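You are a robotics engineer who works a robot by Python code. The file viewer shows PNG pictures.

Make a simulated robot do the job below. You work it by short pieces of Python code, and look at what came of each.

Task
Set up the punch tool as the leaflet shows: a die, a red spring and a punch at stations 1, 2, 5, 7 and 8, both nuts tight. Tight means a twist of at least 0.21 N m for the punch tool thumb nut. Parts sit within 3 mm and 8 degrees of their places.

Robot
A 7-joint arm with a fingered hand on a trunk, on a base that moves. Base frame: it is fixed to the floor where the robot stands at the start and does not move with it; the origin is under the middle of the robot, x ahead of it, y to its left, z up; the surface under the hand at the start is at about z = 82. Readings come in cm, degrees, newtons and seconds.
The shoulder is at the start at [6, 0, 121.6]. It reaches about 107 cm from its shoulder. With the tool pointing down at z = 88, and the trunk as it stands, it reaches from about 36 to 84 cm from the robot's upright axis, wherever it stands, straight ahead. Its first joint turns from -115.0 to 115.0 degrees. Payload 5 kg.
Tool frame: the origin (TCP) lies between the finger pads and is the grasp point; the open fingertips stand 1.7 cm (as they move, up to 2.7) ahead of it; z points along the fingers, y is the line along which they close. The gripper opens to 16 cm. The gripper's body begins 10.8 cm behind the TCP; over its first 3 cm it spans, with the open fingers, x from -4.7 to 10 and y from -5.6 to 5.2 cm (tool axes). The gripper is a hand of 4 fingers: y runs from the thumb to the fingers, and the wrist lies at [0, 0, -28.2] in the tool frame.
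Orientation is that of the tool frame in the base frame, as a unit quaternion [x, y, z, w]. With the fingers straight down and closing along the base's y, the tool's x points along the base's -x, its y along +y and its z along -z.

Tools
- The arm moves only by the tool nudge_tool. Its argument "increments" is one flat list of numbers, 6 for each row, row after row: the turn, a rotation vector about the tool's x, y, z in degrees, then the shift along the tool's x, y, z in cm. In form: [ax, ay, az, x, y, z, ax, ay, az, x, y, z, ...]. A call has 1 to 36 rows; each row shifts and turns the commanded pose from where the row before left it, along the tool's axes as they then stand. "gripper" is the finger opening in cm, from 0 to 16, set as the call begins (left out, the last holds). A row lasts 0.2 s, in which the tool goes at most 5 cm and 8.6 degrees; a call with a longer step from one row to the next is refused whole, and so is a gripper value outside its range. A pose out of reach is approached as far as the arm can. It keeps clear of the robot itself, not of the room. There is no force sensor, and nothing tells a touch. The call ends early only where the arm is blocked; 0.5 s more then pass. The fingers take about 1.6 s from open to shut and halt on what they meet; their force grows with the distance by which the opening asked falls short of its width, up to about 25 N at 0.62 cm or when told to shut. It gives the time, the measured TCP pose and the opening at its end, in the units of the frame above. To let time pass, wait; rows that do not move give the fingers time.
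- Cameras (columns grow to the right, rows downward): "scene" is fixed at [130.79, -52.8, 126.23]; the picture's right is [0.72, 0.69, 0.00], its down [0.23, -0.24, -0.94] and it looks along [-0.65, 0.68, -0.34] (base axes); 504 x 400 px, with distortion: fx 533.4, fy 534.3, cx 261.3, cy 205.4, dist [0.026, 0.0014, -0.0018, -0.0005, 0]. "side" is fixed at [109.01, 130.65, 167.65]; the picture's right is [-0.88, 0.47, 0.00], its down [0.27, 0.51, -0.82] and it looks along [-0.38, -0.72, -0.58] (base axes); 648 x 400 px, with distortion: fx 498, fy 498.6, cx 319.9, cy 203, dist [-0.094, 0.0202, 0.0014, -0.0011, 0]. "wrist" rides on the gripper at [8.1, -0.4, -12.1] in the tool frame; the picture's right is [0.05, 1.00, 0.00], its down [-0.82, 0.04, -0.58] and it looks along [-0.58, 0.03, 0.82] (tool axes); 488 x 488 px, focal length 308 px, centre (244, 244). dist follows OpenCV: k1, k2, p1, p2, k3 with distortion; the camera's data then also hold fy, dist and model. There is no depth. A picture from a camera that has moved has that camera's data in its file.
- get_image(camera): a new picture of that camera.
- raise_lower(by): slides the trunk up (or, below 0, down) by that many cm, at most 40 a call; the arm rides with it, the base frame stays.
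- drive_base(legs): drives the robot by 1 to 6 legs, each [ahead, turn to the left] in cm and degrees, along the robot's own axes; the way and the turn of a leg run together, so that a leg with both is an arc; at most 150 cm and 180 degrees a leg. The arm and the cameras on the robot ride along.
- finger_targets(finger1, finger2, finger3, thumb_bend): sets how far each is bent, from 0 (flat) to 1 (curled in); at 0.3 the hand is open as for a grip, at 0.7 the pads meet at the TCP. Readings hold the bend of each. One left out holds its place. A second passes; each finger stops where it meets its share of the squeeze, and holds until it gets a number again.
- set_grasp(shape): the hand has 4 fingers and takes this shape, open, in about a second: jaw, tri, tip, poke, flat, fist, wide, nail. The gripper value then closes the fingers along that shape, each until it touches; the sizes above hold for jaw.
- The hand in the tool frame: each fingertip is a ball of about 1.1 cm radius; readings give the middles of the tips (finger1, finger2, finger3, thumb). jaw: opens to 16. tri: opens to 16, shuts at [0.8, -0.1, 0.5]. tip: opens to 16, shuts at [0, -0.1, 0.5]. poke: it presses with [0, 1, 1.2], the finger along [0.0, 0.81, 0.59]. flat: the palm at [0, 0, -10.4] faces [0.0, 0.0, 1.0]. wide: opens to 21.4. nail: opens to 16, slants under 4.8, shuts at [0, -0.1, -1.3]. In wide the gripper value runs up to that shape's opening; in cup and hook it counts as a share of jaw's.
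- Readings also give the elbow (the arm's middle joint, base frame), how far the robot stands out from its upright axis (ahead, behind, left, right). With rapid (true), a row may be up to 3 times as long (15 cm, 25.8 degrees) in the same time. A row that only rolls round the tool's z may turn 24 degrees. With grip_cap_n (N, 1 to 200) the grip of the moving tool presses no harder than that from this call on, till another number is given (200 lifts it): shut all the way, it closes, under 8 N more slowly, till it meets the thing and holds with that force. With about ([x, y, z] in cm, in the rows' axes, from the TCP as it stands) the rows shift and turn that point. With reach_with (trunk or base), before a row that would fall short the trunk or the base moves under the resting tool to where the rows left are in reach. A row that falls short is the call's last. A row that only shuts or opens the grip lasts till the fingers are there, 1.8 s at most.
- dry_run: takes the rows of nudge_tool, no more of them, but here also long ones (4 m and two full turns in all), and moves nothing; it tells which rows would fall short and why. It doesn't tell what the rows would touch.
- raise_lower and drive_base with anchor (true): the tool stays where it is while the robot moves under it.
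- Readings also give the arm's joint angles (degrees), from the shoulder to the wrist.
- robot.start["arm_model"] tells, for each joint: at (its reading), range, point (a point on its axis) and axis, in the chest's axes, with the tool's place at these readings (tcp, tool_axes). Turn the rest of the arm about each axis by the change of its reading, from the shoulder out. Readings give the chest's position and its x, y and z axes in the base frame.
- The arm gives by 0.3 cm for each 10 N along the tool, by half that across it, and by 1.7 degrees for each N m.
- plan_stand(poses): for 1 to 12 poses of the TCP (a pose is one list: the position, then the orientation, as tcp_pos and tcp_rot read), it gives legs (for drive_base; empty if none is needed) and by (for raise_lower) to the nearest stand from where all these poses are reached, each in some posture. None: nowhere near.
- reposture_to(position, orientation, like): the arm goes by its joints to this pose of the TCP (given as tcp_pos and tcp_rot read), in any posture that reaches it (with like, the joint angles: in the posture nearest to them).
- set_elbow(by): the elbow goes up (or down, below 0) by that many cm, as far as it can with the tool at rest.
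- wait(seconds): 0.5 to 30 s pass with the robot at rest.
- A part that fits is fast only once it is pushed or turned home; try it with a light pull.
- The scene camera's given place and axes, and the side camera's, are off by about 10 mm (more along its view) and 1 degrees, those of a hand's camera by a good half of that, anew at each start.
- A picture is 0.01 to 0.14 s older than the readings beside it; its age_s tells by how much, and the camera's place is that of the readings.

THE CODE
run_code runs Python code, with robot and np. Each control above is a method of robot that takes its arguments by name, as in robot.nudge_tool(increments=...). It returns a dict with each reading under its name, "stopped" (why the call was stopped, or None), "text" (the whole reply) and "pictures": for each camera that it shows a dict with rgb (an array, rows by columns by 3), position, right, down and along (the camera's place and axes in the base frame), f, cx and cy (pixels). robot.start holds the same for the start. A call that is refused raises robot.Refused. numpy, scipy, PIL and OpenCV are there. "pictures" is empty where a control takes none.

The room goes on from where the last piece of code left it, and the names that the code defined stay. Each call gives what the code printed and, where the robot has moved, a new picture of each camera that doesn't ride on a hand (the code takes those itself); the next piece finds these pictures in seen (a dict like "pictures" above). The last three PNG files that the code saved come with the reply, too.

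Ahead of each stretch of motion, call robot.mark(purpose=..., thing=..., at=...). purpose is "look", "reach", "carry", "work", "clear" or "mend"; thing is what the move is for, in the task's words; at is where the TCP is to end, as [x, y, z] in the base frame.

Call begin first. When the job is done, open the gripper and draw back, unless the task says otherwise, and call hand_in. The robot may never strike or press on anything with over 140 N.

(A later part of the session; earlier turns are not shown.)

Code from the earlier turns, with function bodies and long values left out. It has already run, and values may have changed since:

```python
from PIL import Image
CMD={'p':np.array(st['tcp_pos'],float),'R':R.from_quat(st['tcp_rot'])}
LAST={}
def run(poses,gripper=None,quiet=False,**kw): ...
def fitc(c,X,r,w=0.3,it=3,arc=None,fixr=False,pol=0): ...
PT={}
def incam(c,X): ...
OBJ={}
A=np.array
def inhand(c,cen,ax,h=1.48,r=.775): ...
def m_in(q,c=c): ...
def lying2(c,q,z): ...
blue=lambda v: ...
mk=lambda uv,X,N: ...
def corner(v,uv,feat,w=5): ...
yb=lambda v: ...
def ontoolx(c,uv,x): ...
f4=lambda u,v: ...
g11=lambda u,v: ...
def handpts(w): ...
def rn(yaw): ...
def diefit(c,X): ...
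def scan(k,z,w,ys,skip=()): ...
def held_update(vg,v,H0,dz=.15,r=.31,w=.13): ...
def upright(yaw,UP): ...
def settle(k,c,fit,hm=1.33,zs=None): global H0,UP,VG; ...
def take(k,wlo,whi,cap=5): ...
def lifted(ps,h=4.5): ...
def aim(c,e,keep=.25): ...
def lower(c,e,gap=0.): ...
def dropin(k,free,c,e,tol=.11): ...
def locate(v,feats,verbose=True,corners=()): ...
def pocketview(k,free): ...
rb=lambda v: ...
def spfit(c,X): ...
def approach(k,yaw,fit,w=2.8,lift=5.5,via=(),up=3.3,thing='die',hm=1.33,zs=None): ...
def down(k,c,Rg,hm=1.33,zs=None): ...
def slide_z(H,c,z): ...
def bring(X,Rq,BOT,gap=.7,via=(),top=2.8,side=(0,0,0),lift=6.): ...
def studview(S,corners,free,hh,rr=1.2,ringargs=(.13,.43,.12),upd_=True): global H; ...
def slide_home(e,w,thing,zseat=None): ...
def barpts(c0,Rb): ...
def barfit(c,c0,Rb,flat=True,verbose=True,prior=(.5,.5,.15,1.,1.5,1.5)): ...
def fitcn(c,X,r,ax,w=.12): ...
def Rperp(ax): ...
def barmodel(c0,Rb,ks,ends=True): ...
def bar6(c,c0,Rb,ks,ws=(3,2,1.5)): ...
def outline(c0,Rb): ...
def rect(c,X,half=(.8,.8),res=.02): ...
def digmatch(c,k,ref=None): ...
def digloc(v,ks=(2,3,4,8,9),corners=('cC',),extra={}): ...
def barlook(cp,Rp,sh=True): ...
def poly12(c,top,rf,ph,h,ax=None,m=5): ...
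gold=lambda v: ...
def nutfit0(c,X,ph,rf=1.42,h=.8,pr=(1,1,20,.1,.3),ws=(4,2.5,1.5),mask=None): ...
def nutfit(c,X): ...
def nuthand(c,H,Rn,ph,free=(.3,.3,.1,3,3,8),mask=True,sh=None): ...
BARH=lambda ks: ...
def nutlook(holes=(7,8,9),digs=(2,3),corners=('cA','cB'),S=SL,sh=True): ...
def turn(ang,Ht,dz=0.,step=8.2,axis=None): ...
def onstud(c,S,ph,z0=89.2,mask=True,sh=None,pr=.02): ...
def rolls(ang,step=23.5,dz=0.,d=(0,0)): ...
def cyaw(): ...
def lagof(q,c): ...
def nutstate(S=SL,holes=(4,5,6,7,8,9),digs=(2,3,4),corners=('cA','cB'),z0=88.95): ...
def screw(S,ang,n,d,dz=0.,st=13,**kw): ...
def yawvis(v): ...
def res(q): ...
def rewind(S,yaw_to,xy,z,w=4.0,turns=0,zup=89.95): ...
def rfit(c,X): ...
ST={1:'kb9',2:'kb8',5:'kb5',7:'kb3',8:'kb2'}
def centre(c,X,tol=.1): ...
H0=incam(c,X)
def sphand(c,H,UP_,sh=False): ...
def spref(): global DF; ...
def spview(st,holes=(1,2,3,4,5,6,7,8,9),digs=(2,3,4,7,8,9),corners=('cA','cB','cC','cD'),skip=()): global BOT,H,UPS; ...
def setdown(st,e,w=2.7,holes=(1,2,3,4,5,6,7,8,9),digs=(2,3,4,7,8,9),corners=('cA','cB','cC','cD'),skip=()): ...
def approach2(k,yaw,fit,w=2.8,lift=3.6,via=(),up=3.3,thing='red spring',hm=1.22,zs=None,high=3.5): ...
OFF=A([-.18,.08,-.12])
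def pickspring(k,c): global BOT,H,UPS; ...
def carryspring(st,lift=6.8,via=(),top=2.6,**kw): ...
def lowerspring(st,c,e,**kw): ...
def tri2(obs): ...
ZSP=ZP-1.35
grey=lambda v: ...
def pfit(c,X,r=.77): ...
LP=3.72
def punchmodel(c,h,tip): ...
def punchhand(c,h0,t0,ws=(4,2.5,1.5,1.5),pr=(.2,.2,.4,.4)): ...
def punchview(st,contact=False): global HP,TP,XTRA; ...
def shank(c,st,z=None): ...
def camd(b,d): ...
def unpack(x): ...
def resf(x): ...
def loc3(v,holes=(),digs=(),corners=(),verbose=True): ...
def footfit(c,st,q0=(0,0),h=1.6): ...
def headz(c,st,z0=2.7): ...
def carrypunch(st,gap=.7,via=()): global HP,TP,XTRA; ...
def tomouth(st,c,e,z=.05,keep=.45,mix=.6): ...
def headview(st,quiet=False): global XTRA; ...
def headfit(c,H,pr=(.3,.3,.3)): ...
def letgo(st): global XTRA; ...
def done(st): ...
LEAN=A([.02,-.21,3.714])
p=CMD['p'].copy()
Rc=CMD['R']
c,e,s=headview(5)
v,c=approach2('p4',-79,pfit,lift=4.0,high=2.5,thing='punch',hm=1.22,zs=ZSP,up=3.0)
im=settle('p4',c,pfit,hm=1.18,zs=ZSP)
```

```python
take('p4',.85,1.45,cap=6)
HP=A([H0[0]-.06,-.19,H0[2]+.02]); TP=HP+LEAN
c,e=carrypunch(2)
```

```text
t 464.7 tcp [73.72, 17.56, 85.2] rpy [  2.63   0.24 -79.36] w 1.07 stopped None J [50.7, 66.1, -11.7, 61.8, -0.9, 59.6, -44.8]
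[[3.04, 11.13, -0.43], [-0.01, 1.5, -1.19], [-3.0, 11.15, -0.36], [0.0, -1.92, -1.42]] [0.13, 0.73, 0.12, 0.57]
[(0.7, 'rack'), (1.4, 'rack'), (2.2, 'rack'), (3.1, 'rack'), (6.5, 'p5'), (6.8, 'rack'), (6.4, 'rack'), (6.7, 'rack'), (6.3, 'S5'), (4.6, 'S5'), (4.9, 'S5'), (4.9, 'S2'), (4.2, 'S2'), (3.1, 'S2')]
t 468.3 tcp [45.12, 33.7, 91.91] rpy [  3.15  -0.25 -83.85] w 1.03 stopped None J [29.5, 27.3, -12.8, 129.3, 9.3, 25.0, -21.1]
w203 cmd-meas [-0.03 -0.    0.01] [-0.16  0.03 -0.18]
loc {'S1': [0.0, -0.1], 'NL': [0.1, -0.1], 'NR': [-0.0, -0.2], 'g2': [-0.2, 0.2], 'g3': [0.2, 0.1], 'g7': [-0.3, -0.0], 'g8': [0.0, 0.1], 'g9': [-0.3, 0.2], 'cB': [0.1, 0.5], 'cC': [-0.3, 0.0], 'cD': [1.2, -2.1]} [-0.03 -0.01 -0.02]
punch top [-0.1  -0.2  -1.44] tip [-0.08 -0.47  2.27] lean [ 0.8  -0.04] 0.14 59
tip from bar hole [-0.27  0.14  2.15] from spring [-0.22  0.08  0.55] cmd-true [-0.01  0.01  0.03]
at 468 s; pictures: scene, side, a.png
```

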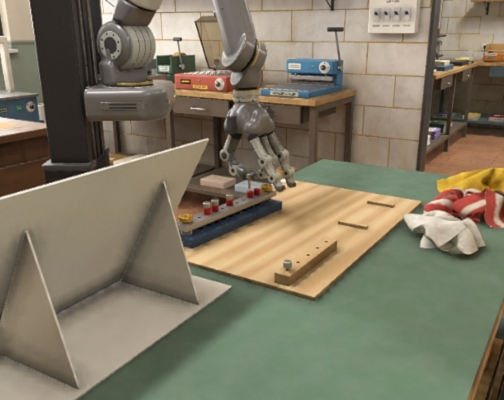

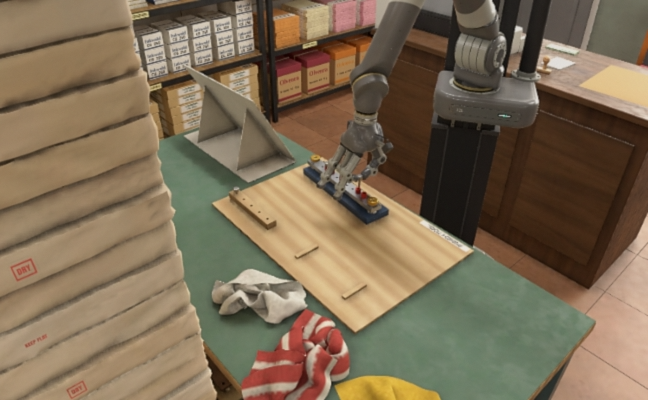

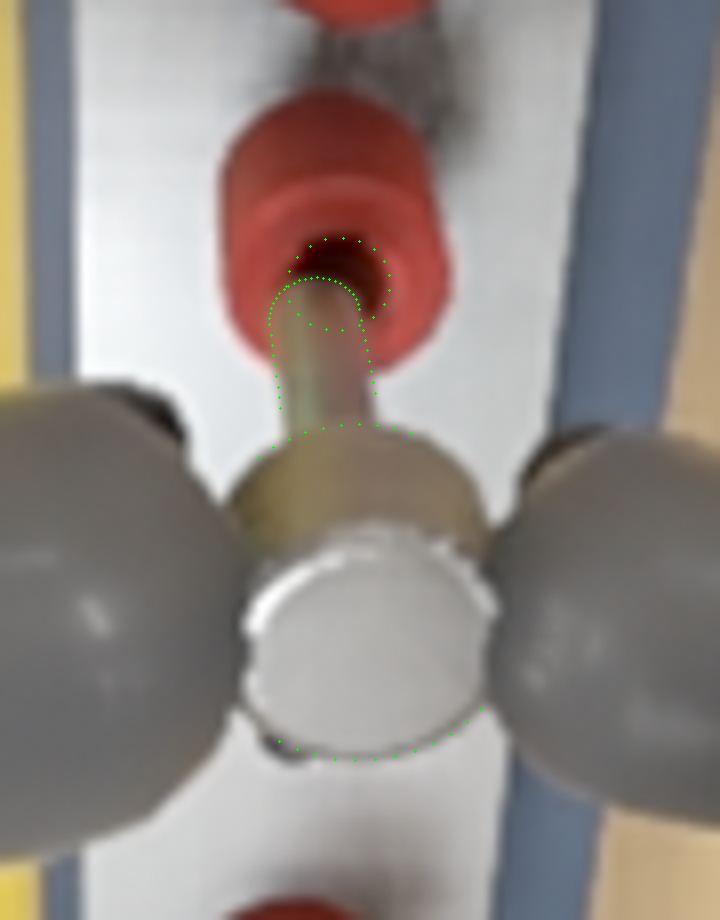

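```python
X=PT[ST[2]]
p=CMD['p'].copy(); Rc=CMD['R']
run([(p+[.07,-.03,-.15],Rc),(p+[.09,-.04,-.36],Rc),(p+[.1,-.04,-.5],Rc)])
c,e=punchview(2)
```

```text
t 469.0 tcp [45.14, 33.64, 91.63] rpy [  3.07  -0.16 -84.  ] w 1.03 stopped None J [29.8, 27.9, -12.5, 129.1, 9.7, 24.5, -21.3]
w204 cmd-meas [0.01 0.04 0.03] [-0.15 -0.07 -0.08]
loc {'kb6': [0.2, -0.1], 'S1': [-0.2, -0.0], 'NL': [0.1, -0.2], 'NR': [0.0, -0.1], 'g2': [-0.3, 0.3], 'g3': [0.2, 0.5], 'g7': [-0.3, 0.1], 'g8': [-0.1, 0.1], 'g9': [-0.2, 0.2], 'cB': [0.3, 0.3], 'cC': [-1.8, -2.3], 'cD': [1.3, -1.7]} [0.01 0.06 0.09]
punch top [-0.1  -0.2  -1.44] tip [-0.09 -0.47  2.27] lean [0.94 0.1 ] 0.14 60
tip from bar hole [-0.18  0.12  1.74] from spring [-0.13  0.06  0.14] cmd-true [ 0.   -0.02 -0.06]
at 469 s; pictures: scene, side, a.png
```

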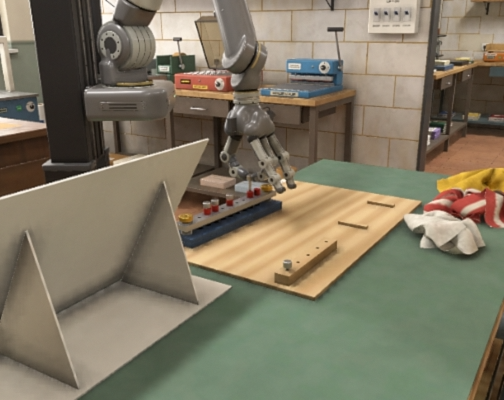

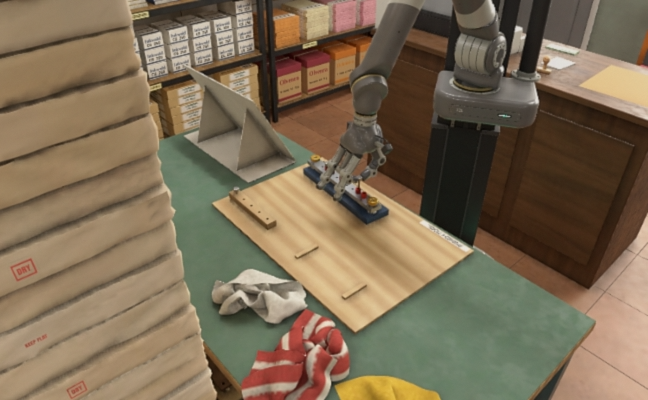

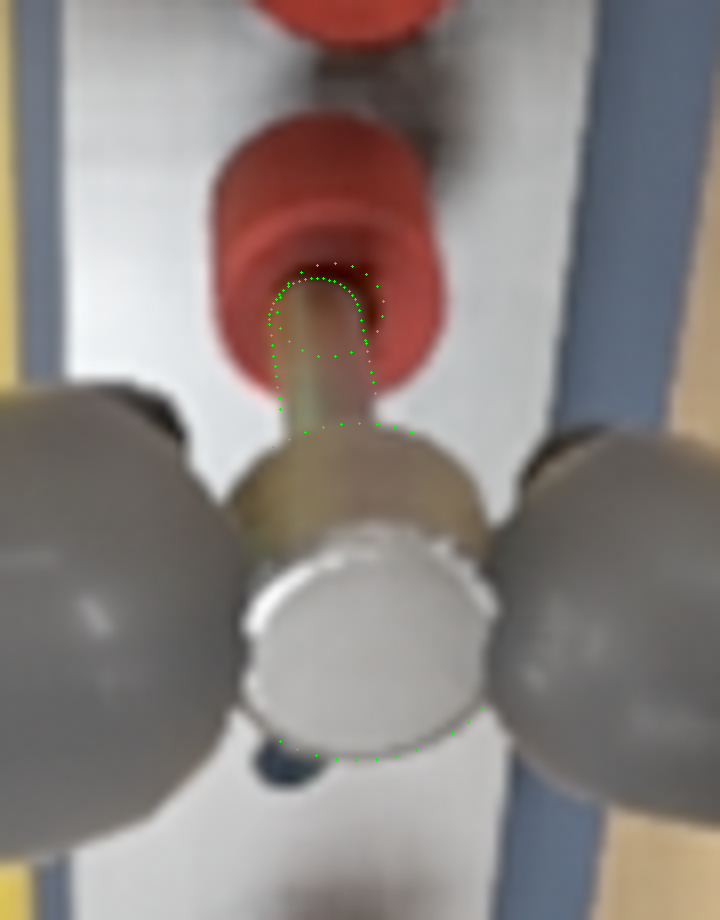

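```python
p=CMD['p'].copy(); Rc=CMD['R']
run([(p+[.07,-.03,-.08],Rc),(p+[.08,-.04,-.3],Rc),(p+[.08,-.05,-.65],Rc),(p+[.09,-.05,-1.05],Rc),(p+[.09,-.05,-1.35],Rc),(p+[.1,-.05,-1.53],Rc)])
c,e,s=headview(2)
```

```text
t 470.5 tcp [45.37, 33.72, 89.95] rpy [  3.07  -0.16 -84.  ] w 1.03 stopped None J [31.2, 30.4, -11.2, 128.5, 11.2, 22.3, -21.7]
w205 cmd-meas [-0.04  0.03 -0.1 ] [-0.11 -0.1  -0.06]
head shift [-0.   -0.01] 0.39 | tip from hole [0.05 0.04 0.17] head [0.1  0.04 3.89] | foot [ 0.03 -0.03] 0.12 40 | cmd-true [-0.13  0.02 -0.02] 1.03
at 471 s; pictures: scene, side, a.png
```

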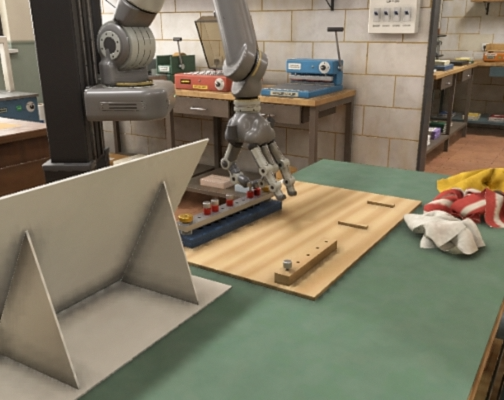

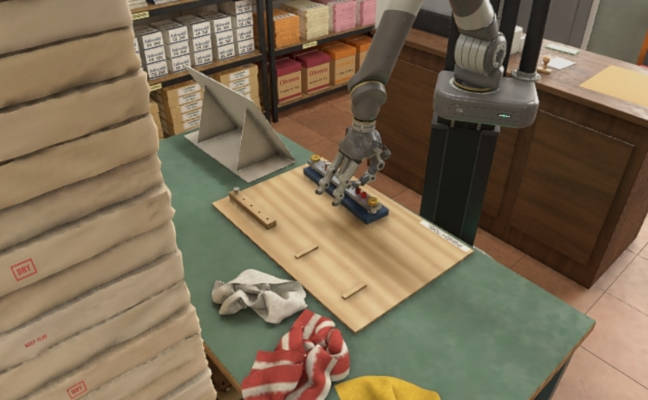

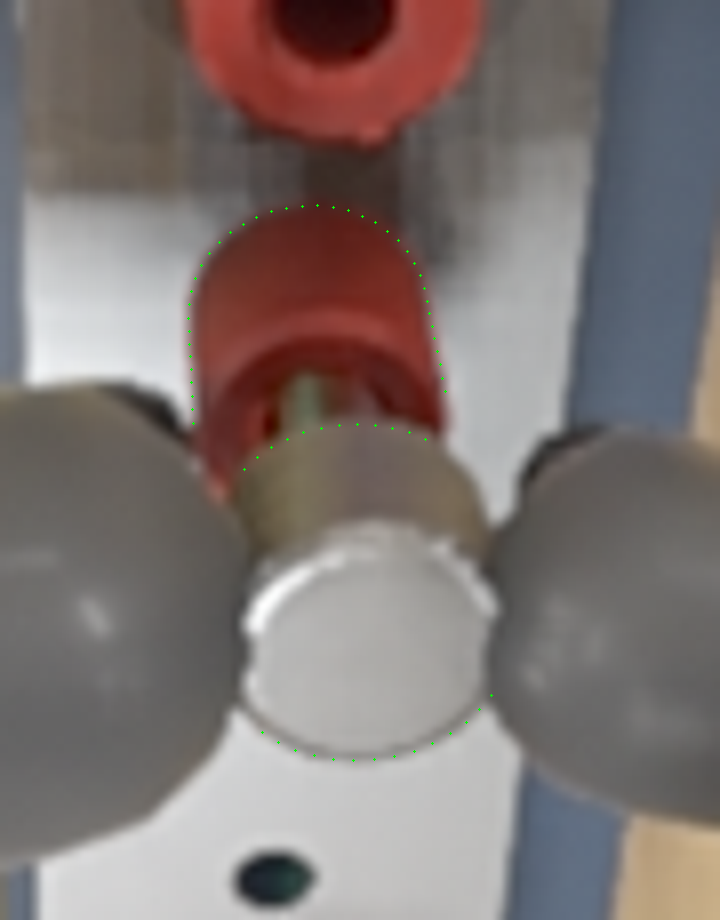

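```python
p=CMD['p'].copy(); Rc=CMD['R']
run([(p+[-.015,-.01,-.18],Rc),(p+[-.015,-.01,-.38],Rc)])
c,e,s=headview(2)
```

```text
t 471.2 tcp [45.42, 33.6, 89.56] rpy [  3.07  -0.16 -84.  ] w 1.03 stopped None J [31.6, 30.8, -10.9, 128.5, 11.5, 21.8, -21.9]
w206 cmd-meas [-0.21  0.2  -0.11] [-0.09 -0.07 -0.25]
head shift [ 0.   -0.02] 0.44 | tip from hole [ 0.08 -0.09 -0.15] head [ 0.12 -0.08  3.57] | foot [ 0.03 -0.02] 0.15 40 | cmd-true [-0.17  0.14 -0.08] 1.03
at 471 s; pictures: scene, side, a.png
```

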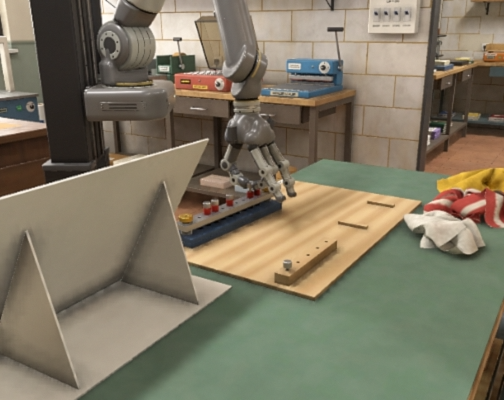

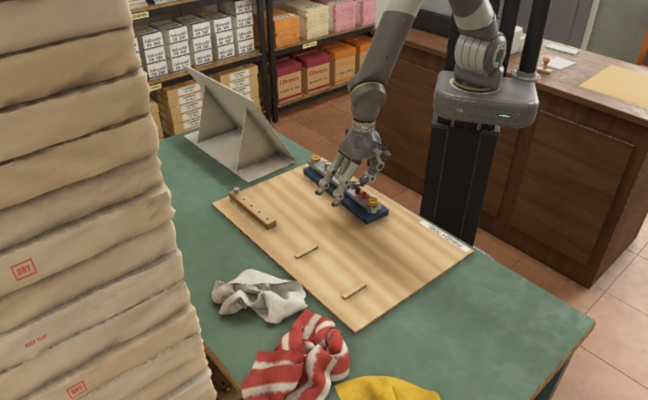

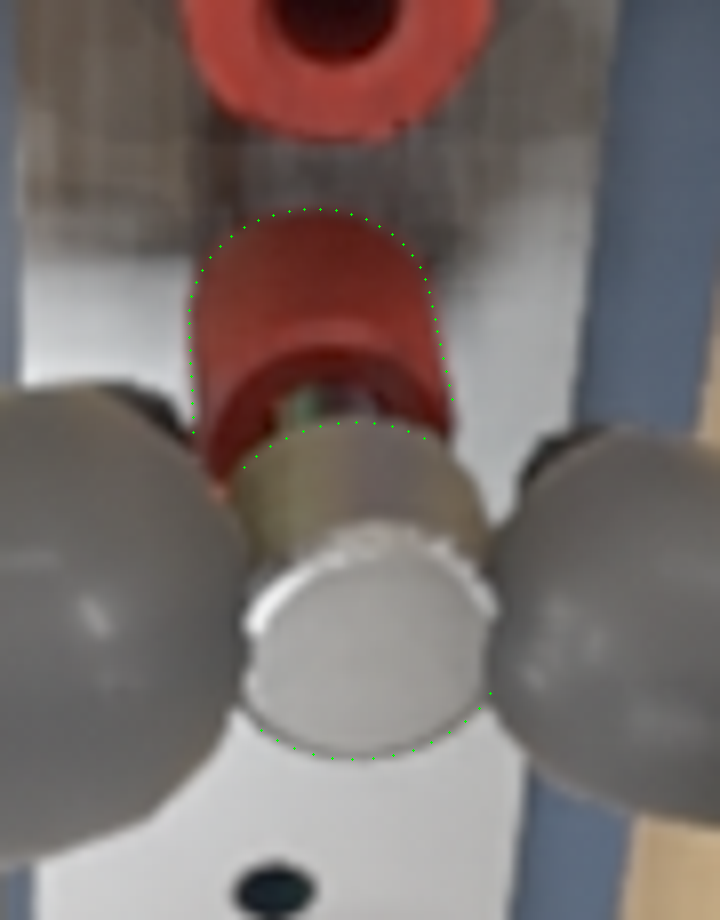

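```python
p=CMD['p'].copy(); Rc=CMD['R']; H_=HP.copy()
run([(p+[-.04,.03,-.2],Rc),(p+[-.06,.05,-.42],Rc)])
c,e,s=headview(2)
q,i,cv=headfit(c,X+e+[0,0,LP],(.1,.1,.3)); hz=incam(c,q); print(q-X,i,hz,HP)
if e[2]<-.45 and abs(LAST['gripper_width']-1.03)<.06 and q[2]-X[2]<3.4 and i['med']<.8: c=letgo(2)
```

```text
t 471.9 tcp [45.3, 33.46, 89.28] rpy [  3.15  -0.25 -83.92] w 1.03 stopped None J [31.9, 31.3, -10.5, 128.6, 11.9, 21.0, -21.9]
w207 cmd-meas [-0.16  0.06 -0.07] [-0.21 -0.13 -0.13]
head shift [ 0.01 -0.02] 0.53 | tip from hole [-0.04 -0.09 -0.55] head [ 0.01 -0.09  3.17] | foot [ 0.02 -0.03] 0.12 39 | cmd-true [-0.12  0.19 -0.1 ] 1.03
[-0.05  0.12  3.44] {'med': 0.11, 'n': 27, 'of': 30, 'sd': array([0.01, 0.03, 0.04])} [ 0.12 -0.24 -1.71] [-0.1  -0.2  -1.44]
at 472 s; pictures: scene, side, a.png
```

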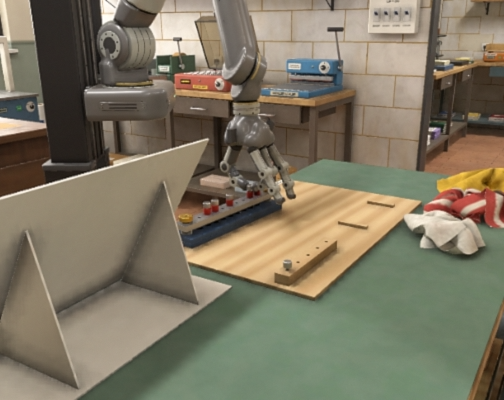

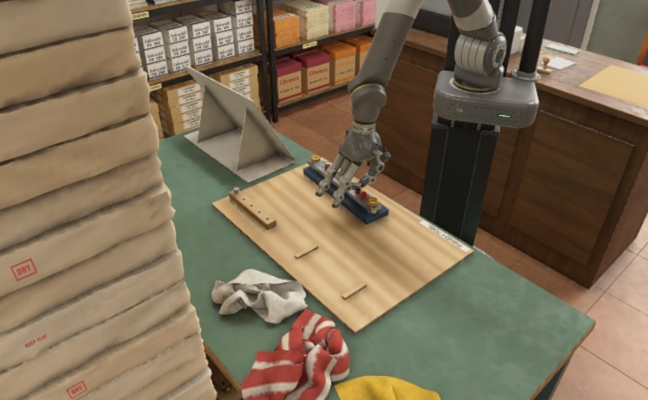

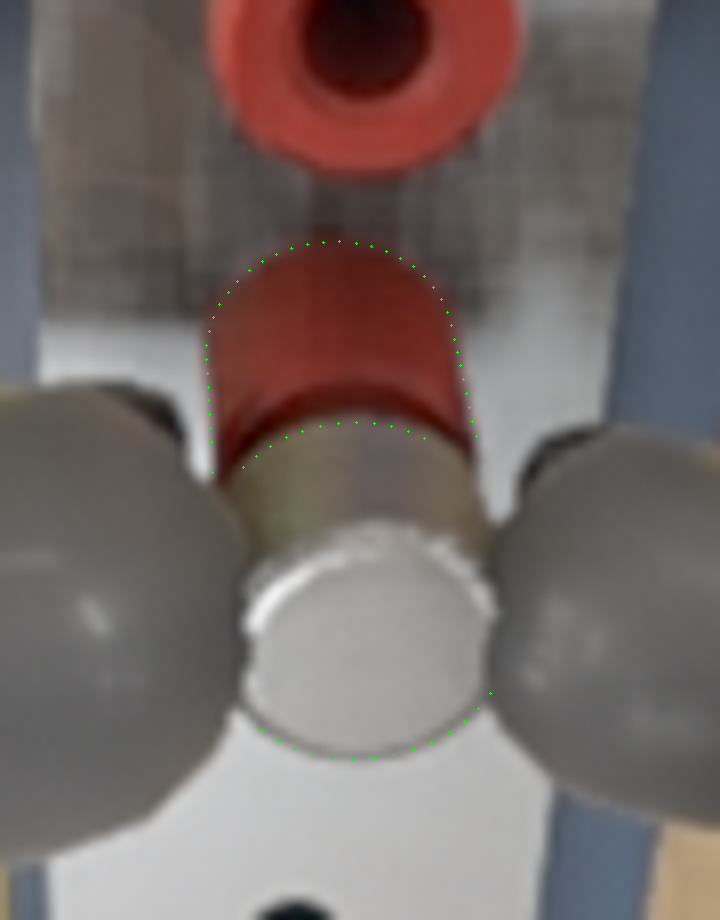

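```python
c=letgo(2)
```

```text
t 473.5 tcp [45.29, 33.46, 89.29] rpy [  3.15  -0.25 -83.92] w 2.78 stopped None J [31.9, 31.2, -10.5, 128.6, 11.9, 21.0, -21.9]
w208 cmd-meas [-0.14  0.05 -0.08] [-0.21 -0.11 -0.13]
head x, top [-0.02  2.79] {'med': 0.6, 'n': 33, 'of': 34, 'sd': array([0.01, 0.01])} foot [ 0.01 -0.04] 0.11
at 474 s; pictures: scene, side, a.png
```

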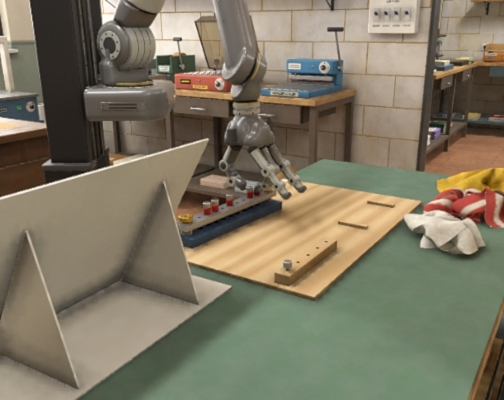

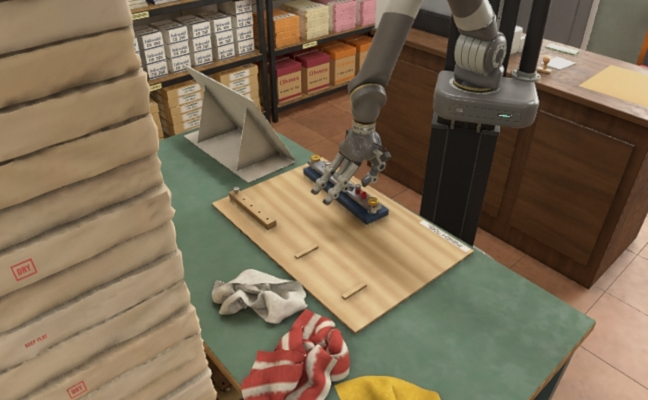

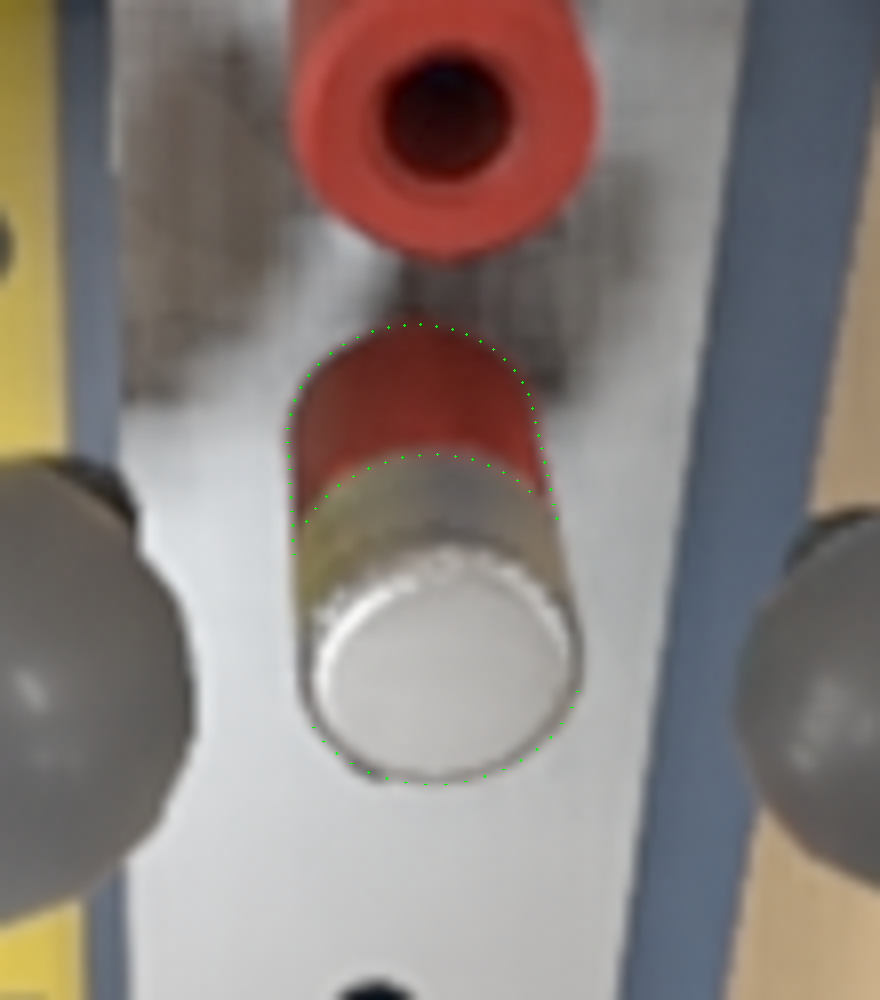

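```python
Y,rr,md,inl=fitc(c,PT['S1'],.35,.16,pol=1); print('S1 bore',Y-PT[ST[1]],rr,inl, footfit(c,1,(-.08,.15))[:2])
done(2)
OBJ['p5']=OBJ['p5']+[.1,.08,0]
v,c=approach2('p5',-79,pfit,lift=4.2,high=2.5,thing='punch',hm=1.22,zs=ZSP,up=3.0); print(OBJ['p5'])
im=settle('p5',c,pfit,hm=1.18,zs=ZSP); Image.fromarray(im).save('a.png')
```

```text
S1 bore [-0.08  0.18  1.54] 0.3508266205425286 0.8333333333333334 (array([-0.06,  0.15]), {'med': 0.13, 'n': 40, 'of': 40, 'sd': array([0., 0.])})
[(0.7, 'S2'), (1.5, 'S2'), (2.9, 'S2'), (3.6, 'S5'), (3.3, 'S5'), (5.3, 'S5'), (5.8, 'rack'), (5.5, 'rack'), (5.5, 'rack'), (6.2, 'rack'), (5.9, 'rack'), (4.3, 'rack'), (3.3, 'rack')]
t 476.6 tcp [74.59, 13.53, 88.15] rpy [  2.69  -0.01 -79.04] w 2.78 stopped None J [53.7, 66.1, -12.7, 57.0, -2.4, 65.6, -49.6]
w209 cmd-meas [-0.26  0.32 -0.02] [-0.19  0.17 -0.04]
head [74.34 13.64  0.79] 0.12 40
[74.34 13.64 86.68]
want [74.65 13.7  85.22] clear (0.5, 'rack')
t 477.8 tcp [74.6, 13.82, 85.1] rpy [  2.69  -0.01 -79.04] w 2.78 stopped None J [53.8, 68.6, -12.3, 56.7, -1.4, 62.8, -48.6]
w210 cmd-meas [-0.23  0.08 -0.07] [-0.11  0.25  0.04]
head [74.39 13.48  0.79] 0.12 30
t 478.3 tcp [74.49, 13.34, 85.15] rpy [  2.69  -0.01 -79.04] w 2.78 stopped None J [54.0, 68.7, -12.3, 56.4, -1.5, 62.9, -48.9]
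w211 cmd-meas [-0.14  0.26 -0.07] [-0.13  0.28 -0.03]
head [74.35 13.53  0.79] 0.13 32
tcp [74.65 13.5  85.23] in tool [ 0.09 -0.21 -1.46]
at 478 s; pictures: scene, side, b.png, a.png
```

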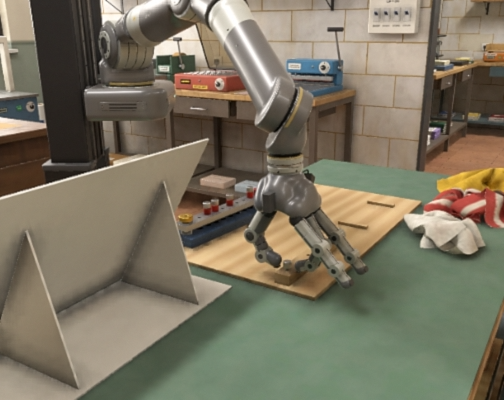

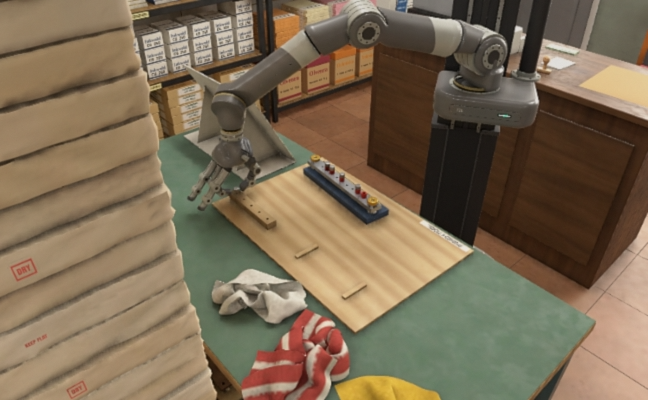

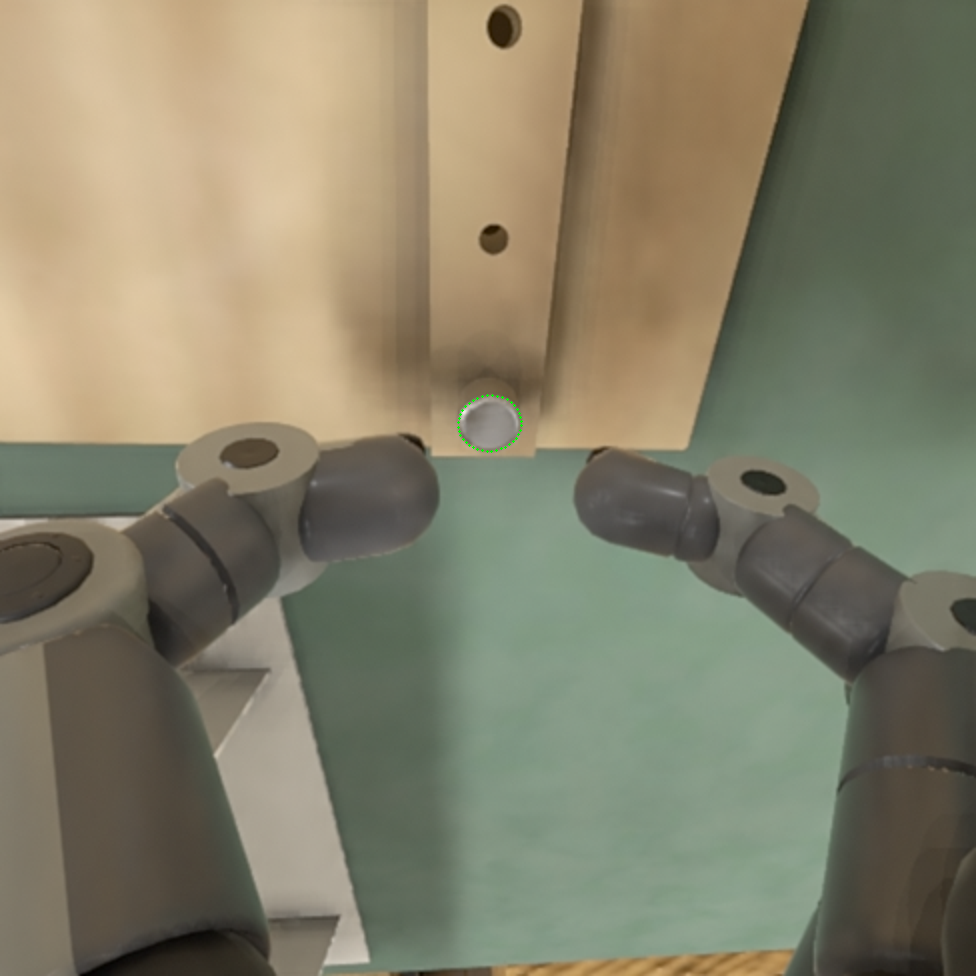

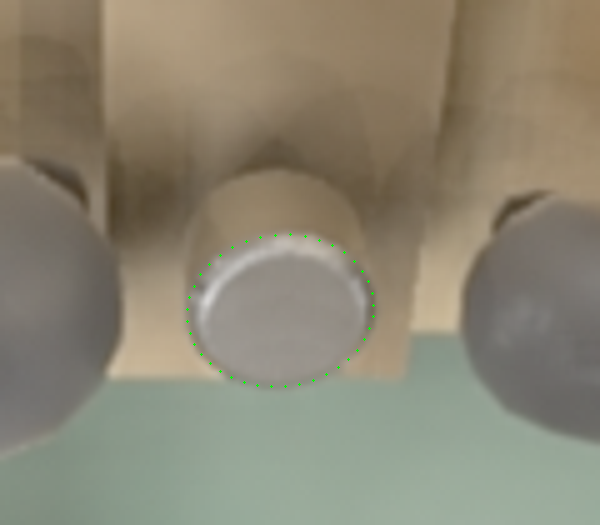

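```python
take('p5',.85,1.45,cap=6)
HP=A([H0[0]-.04,-.15,H0[2]+.02]); TP=HP+LEAN+[0,-.03,0]
OFF0=OFF.copy(); OFF=A([-.08,.06,0.])
c,e=carrypunch(1,gap=.45); OFF=OFF0
```

```text
t 479.8 tcp [74.48, 13.38, 85.13] rpy [  2.69  -0.01 -79.04] w 1.09 stopped None J [54.0, 68.8, -12.3, 56.4, -1.5, 62.9, -48.8]
[[2.99, 11.3, -0.63], [-0.01, 1.42, -1.2], [-3.06, 11.46, -0.54], [0.0, -2.02, -1.43]] [0.12, 0.73, 0.11, 0.57]
[(0.7, 'rack'), (1.4, 'rack'), (2.2, 'rack'), (3.1, 'rack'), (7.0, 'rack'), (7.0, 'rack'), (6.4, 'rack'), (6.6, 'rack'), (6.9, 'rack'), (5.4, 'S5'), (4.5, 'S5'), (3.5, 'S2'), (3.6, 'S2'), (3.4, 'S2'), (2.4, 'S2')]
t 483.6 tcp [44.75, 35.99, 91.75] rpy [  3.56  -0.18 -84.08] w 1.05 stopped None J [25.9, 27.5, -13.2, 129.6, 10.4, 23.9, -18.3]
w212 cmd-meas [-0.01  0.19  0.12] [-0.18 -0.09  0.13]
loc {'kb6': [0.1, -0.1], 'NR': [0.0, 0.1], 'g2': [-0.2, -0.0], 'g7': [-0.2, 0.0], 'g8': [-0.1, 0.1], 'cA': [-0.2, 0.1], 'cB': [0.6, 0.4], 'cD': [0.9, -1.2]} [-0.08  0.04 -0.01]
punch top [ 0.02 -0.11 -1.44] tip [ 0.01 -0.42  2.27] lean [1.12 0.46] 0.16 56
tip from bar hole [-0.22 -0.06  1.93] from spring [-0.14 -0.25  0.33] cmd-true [0.07 0.16 0.13]
at 484 s; pictures: scene, side, a.png
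```

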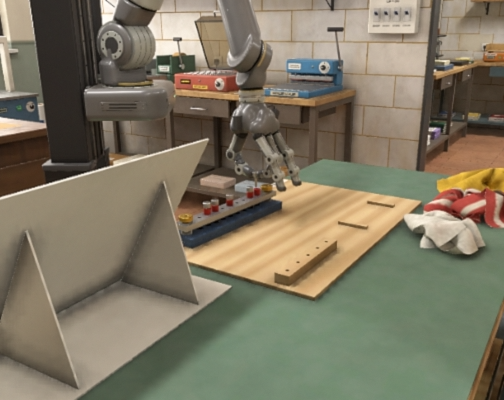

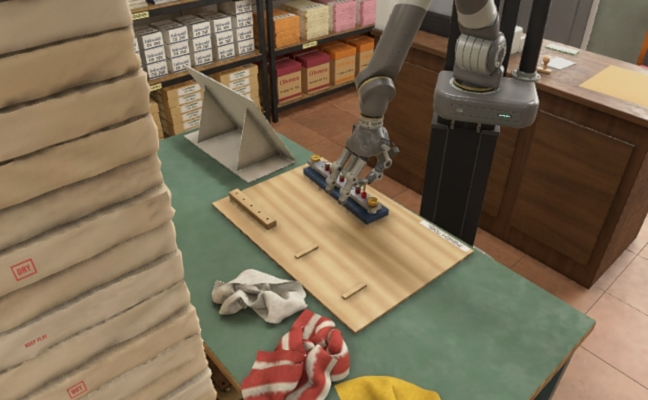

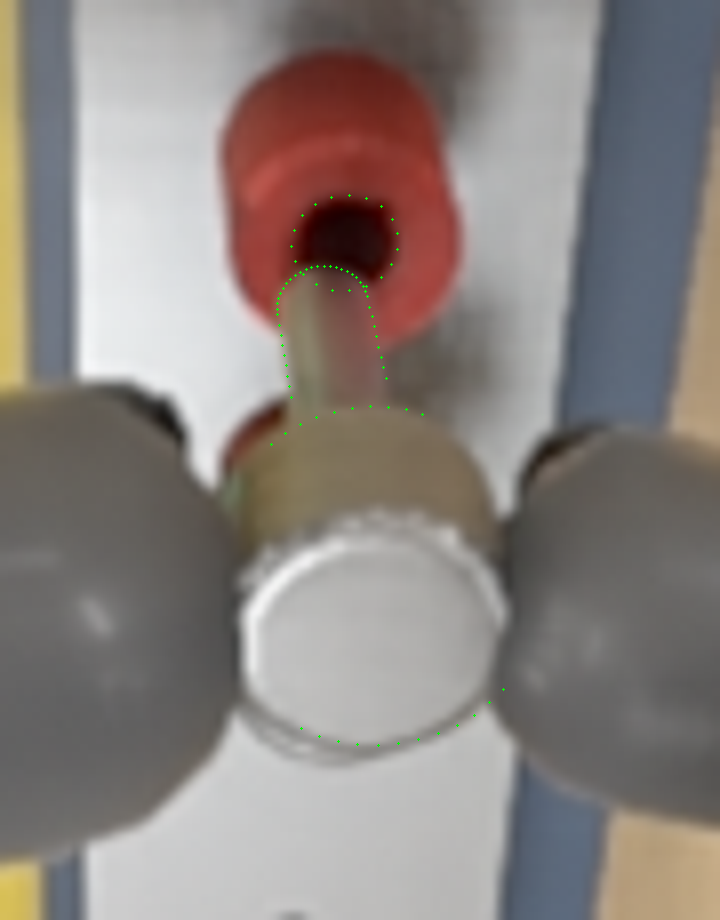

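```python
X=PT[ST[1]]
p=CMD['p'].copy(); Rc=CMD['R']
run([(p+[.06,.1,-.1],Rc),(p+[.07,.11,-.3],Rc)])
c,e=punchview(1)
```

```text
t 484.4 tcp [44.94, 36.15, 91.51] rpy [  3.56  -0.18 -84.08] w 1.05 stopped None J [25.9, 28.0, -13.1, 129.3, 10.6, 23.8, -18.2]
w213 cmd-meas [-0.11  0.15  0.04] [-0.21 -0.11  0.13]
loc {'kb6': [0.1, -0.1], 'NR': [-0.0, 0.0], 'g2': [-0.1, 0.2], 'g7': [-0.1, 0.0], 'g8': [-0.1, 0.1], 'cA': [-0.1, -0.1], 'cB': [0.5, 0.2], 'cD': [1.1, -1.0]} [-0.07  0.04 -0.03]
punch top [-0.03 -0.18 -1.44] tip [ 0.   -0.42  2.27] lean [ 0.18 -0.43] 0.24 58
tip from bar hole [-0.05  0.1   1.68] from spring [ 0.03 -0.09  0.08] cmd-true [-0.04  0.1   0.07]
at 484 s; pictures: scene, side, a.png
```

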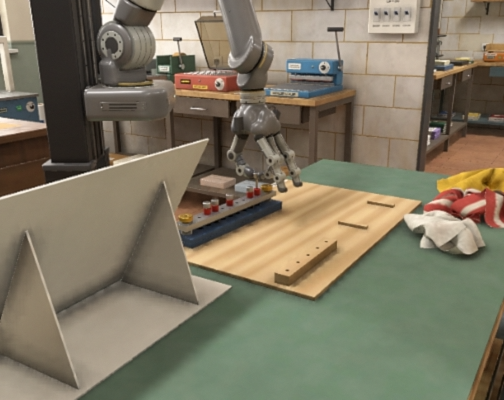

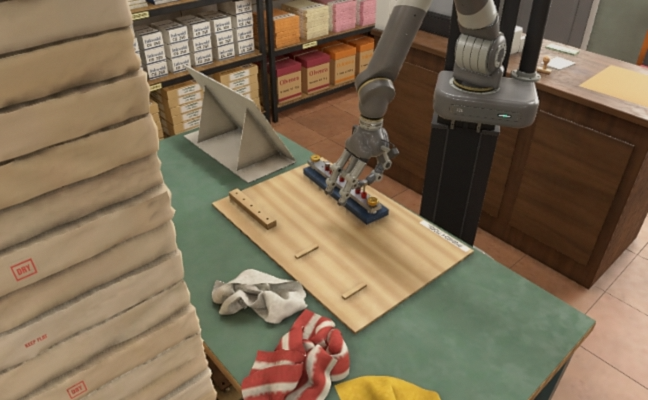

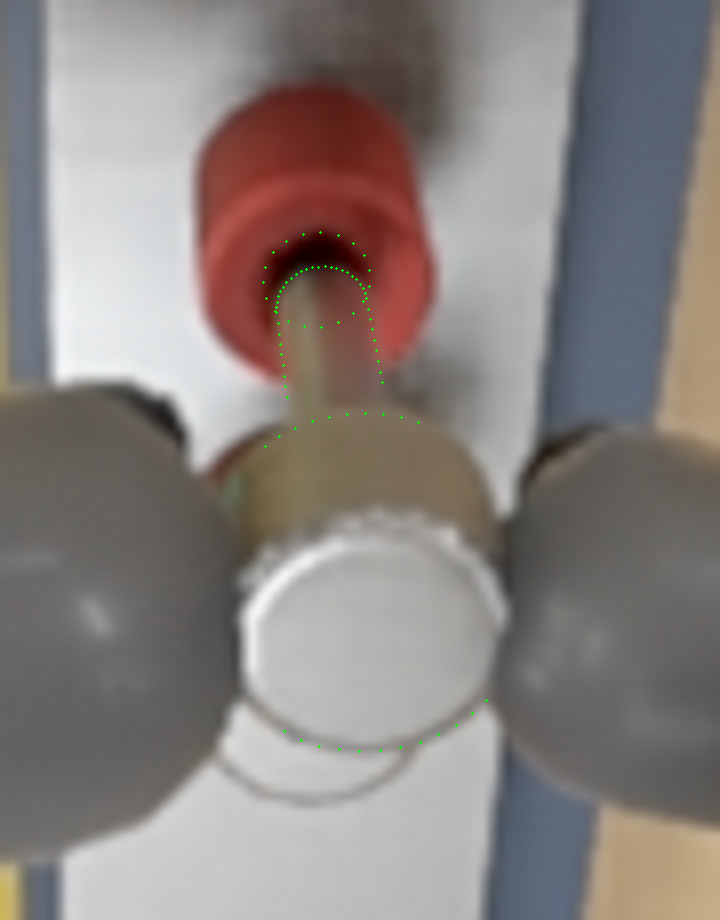

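```python
p=CMD['p'].copy(); Rc=CMD['R']
run([(p+[-.01,.02,-.15],Rc),(p+[-.02,.02,-.38],Rc),(p+[-.02,0,-.7],Rc),(p+[-.02,-.04,-1.05],Rc),(p+[-.02,-.06,-1.35],Rc),(p+[-.01,-.07,-1.54],Rc)])
c,e,s=headview(1)
```

```text
t 485.9 tcp [45.17, 36.03, 90.14] rpy [  3.56  -0.18 -84.08] w 1.05 stopped None J [27.2, 30.0, -11.8, 129.0, 12.0, 21.7, -18.6]
w214 cmd-meas [-0.07  0.15 -0.05] [-0.2  -0.02  0.08]
head shift [0.05 0.01] 0.32 | tip from hole [ 0.07 -0.01  0.3 ] head [0.08 0.01 4.03] | foot [0.03 0.07] 0.12 40 | cmd-true [-0.16  0.15 -0.09] 1.05
at 486 s; pictures: scene, side, a.png
```

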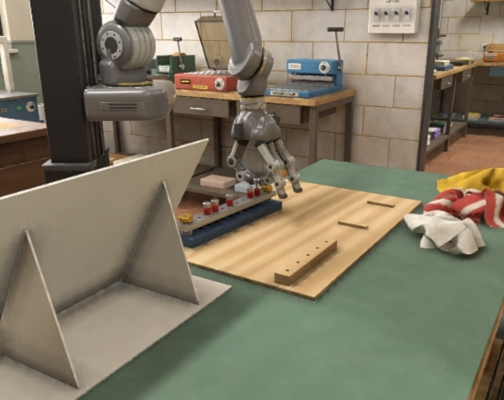

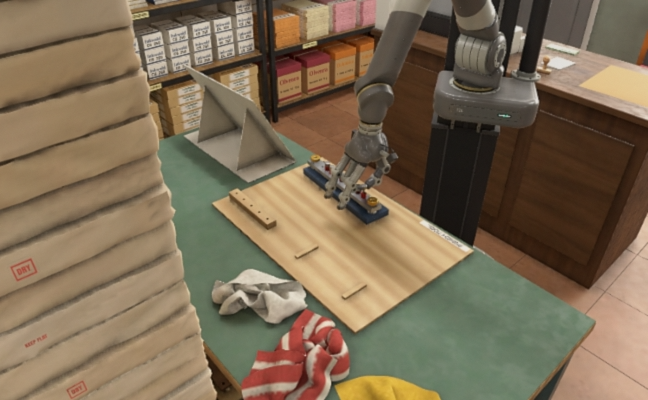

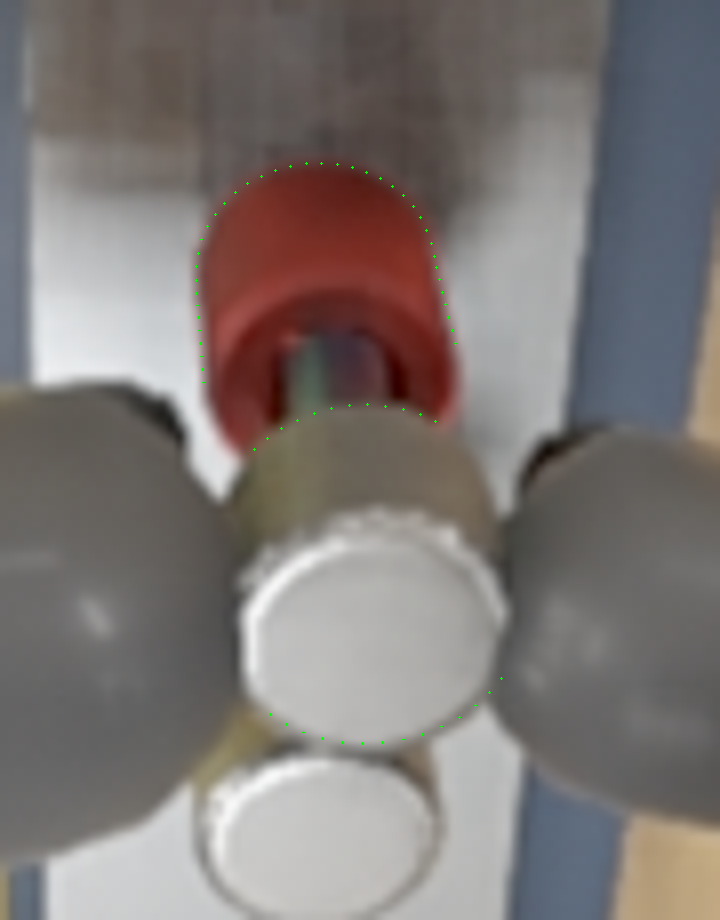

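```python
p=CMD['p'].copy(); Rc=CMD['R']
run([(p+[-.035,-.05,-.18],Rc)])
c,e,s=headview(1)
```

```text
t 486.7 tcp [44.96, 36.04, 89.95] rpy [  3.56  -0.18 -84.08] w 1.05 stopped None J [27.4, 30.2, -11.6, 129.2, 12.2, 21.2, -18.6]
w215 cmd-meas [-0.08  0.15 -0.19] [-0.25 -0.2   0.01]
head shift [ 0.06 -0.01] 0.28 | tip from hole [-0.09 -0.02  0.12] head [-0.09  0.01  3.84] | foot [-0.06  0.03] 0.12 40 | cmd-true [-0.05  0.1  -0.09] 1.05
at 487 s; pictures: scene, side, a.png
```

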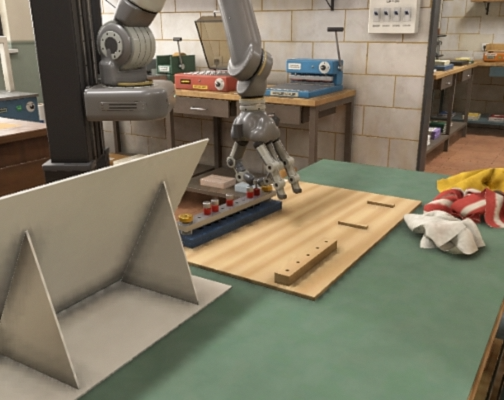

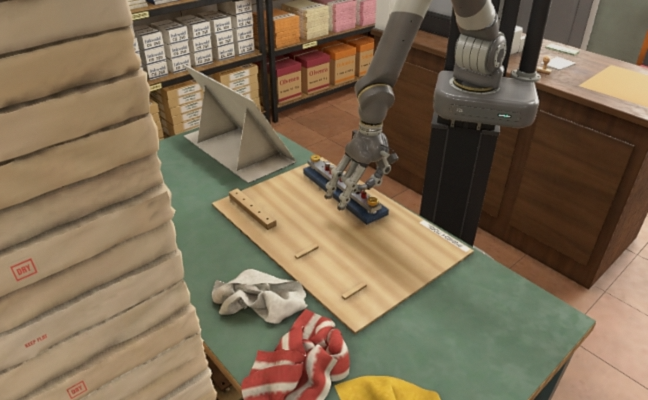

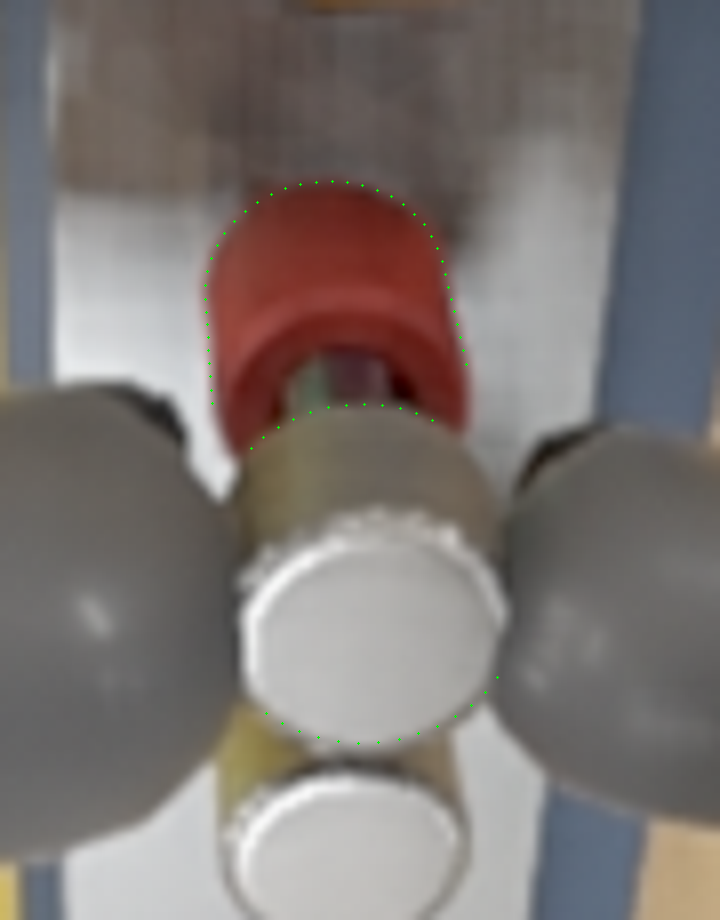

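```python
p=CMD['p'].copy(); Rc=CMD['R']
run([(p+[.035,-.02,-.08],Rc),(p+[.035,-.02,-.3],Rc)])
c,e,s=headview(1)
```

```text
t 487.4 tcp [44.99, 36.05, 89.62] rpy [  3.56  -0.18 -84.08] w 1.05 stopped None J [27.8, 30.7, -11.3, 129.1, 12.5, 20.8, -18.8]
w216 cmd-meas [-0.14  0.12 -0.16] [-0.17 -0.18  0.01]
head shift [ 0.05 -0.01] 0.3 | tip from hole [-0.04 -0.08 -0.22] head [-0.04 -0.05  3.5 ] | foot [-0.05  0.01] 0.13 40 | cmd-true [-0.05  0.14 -0.04] 1.05
at 488 s; pictures: scene, side, a.png
```

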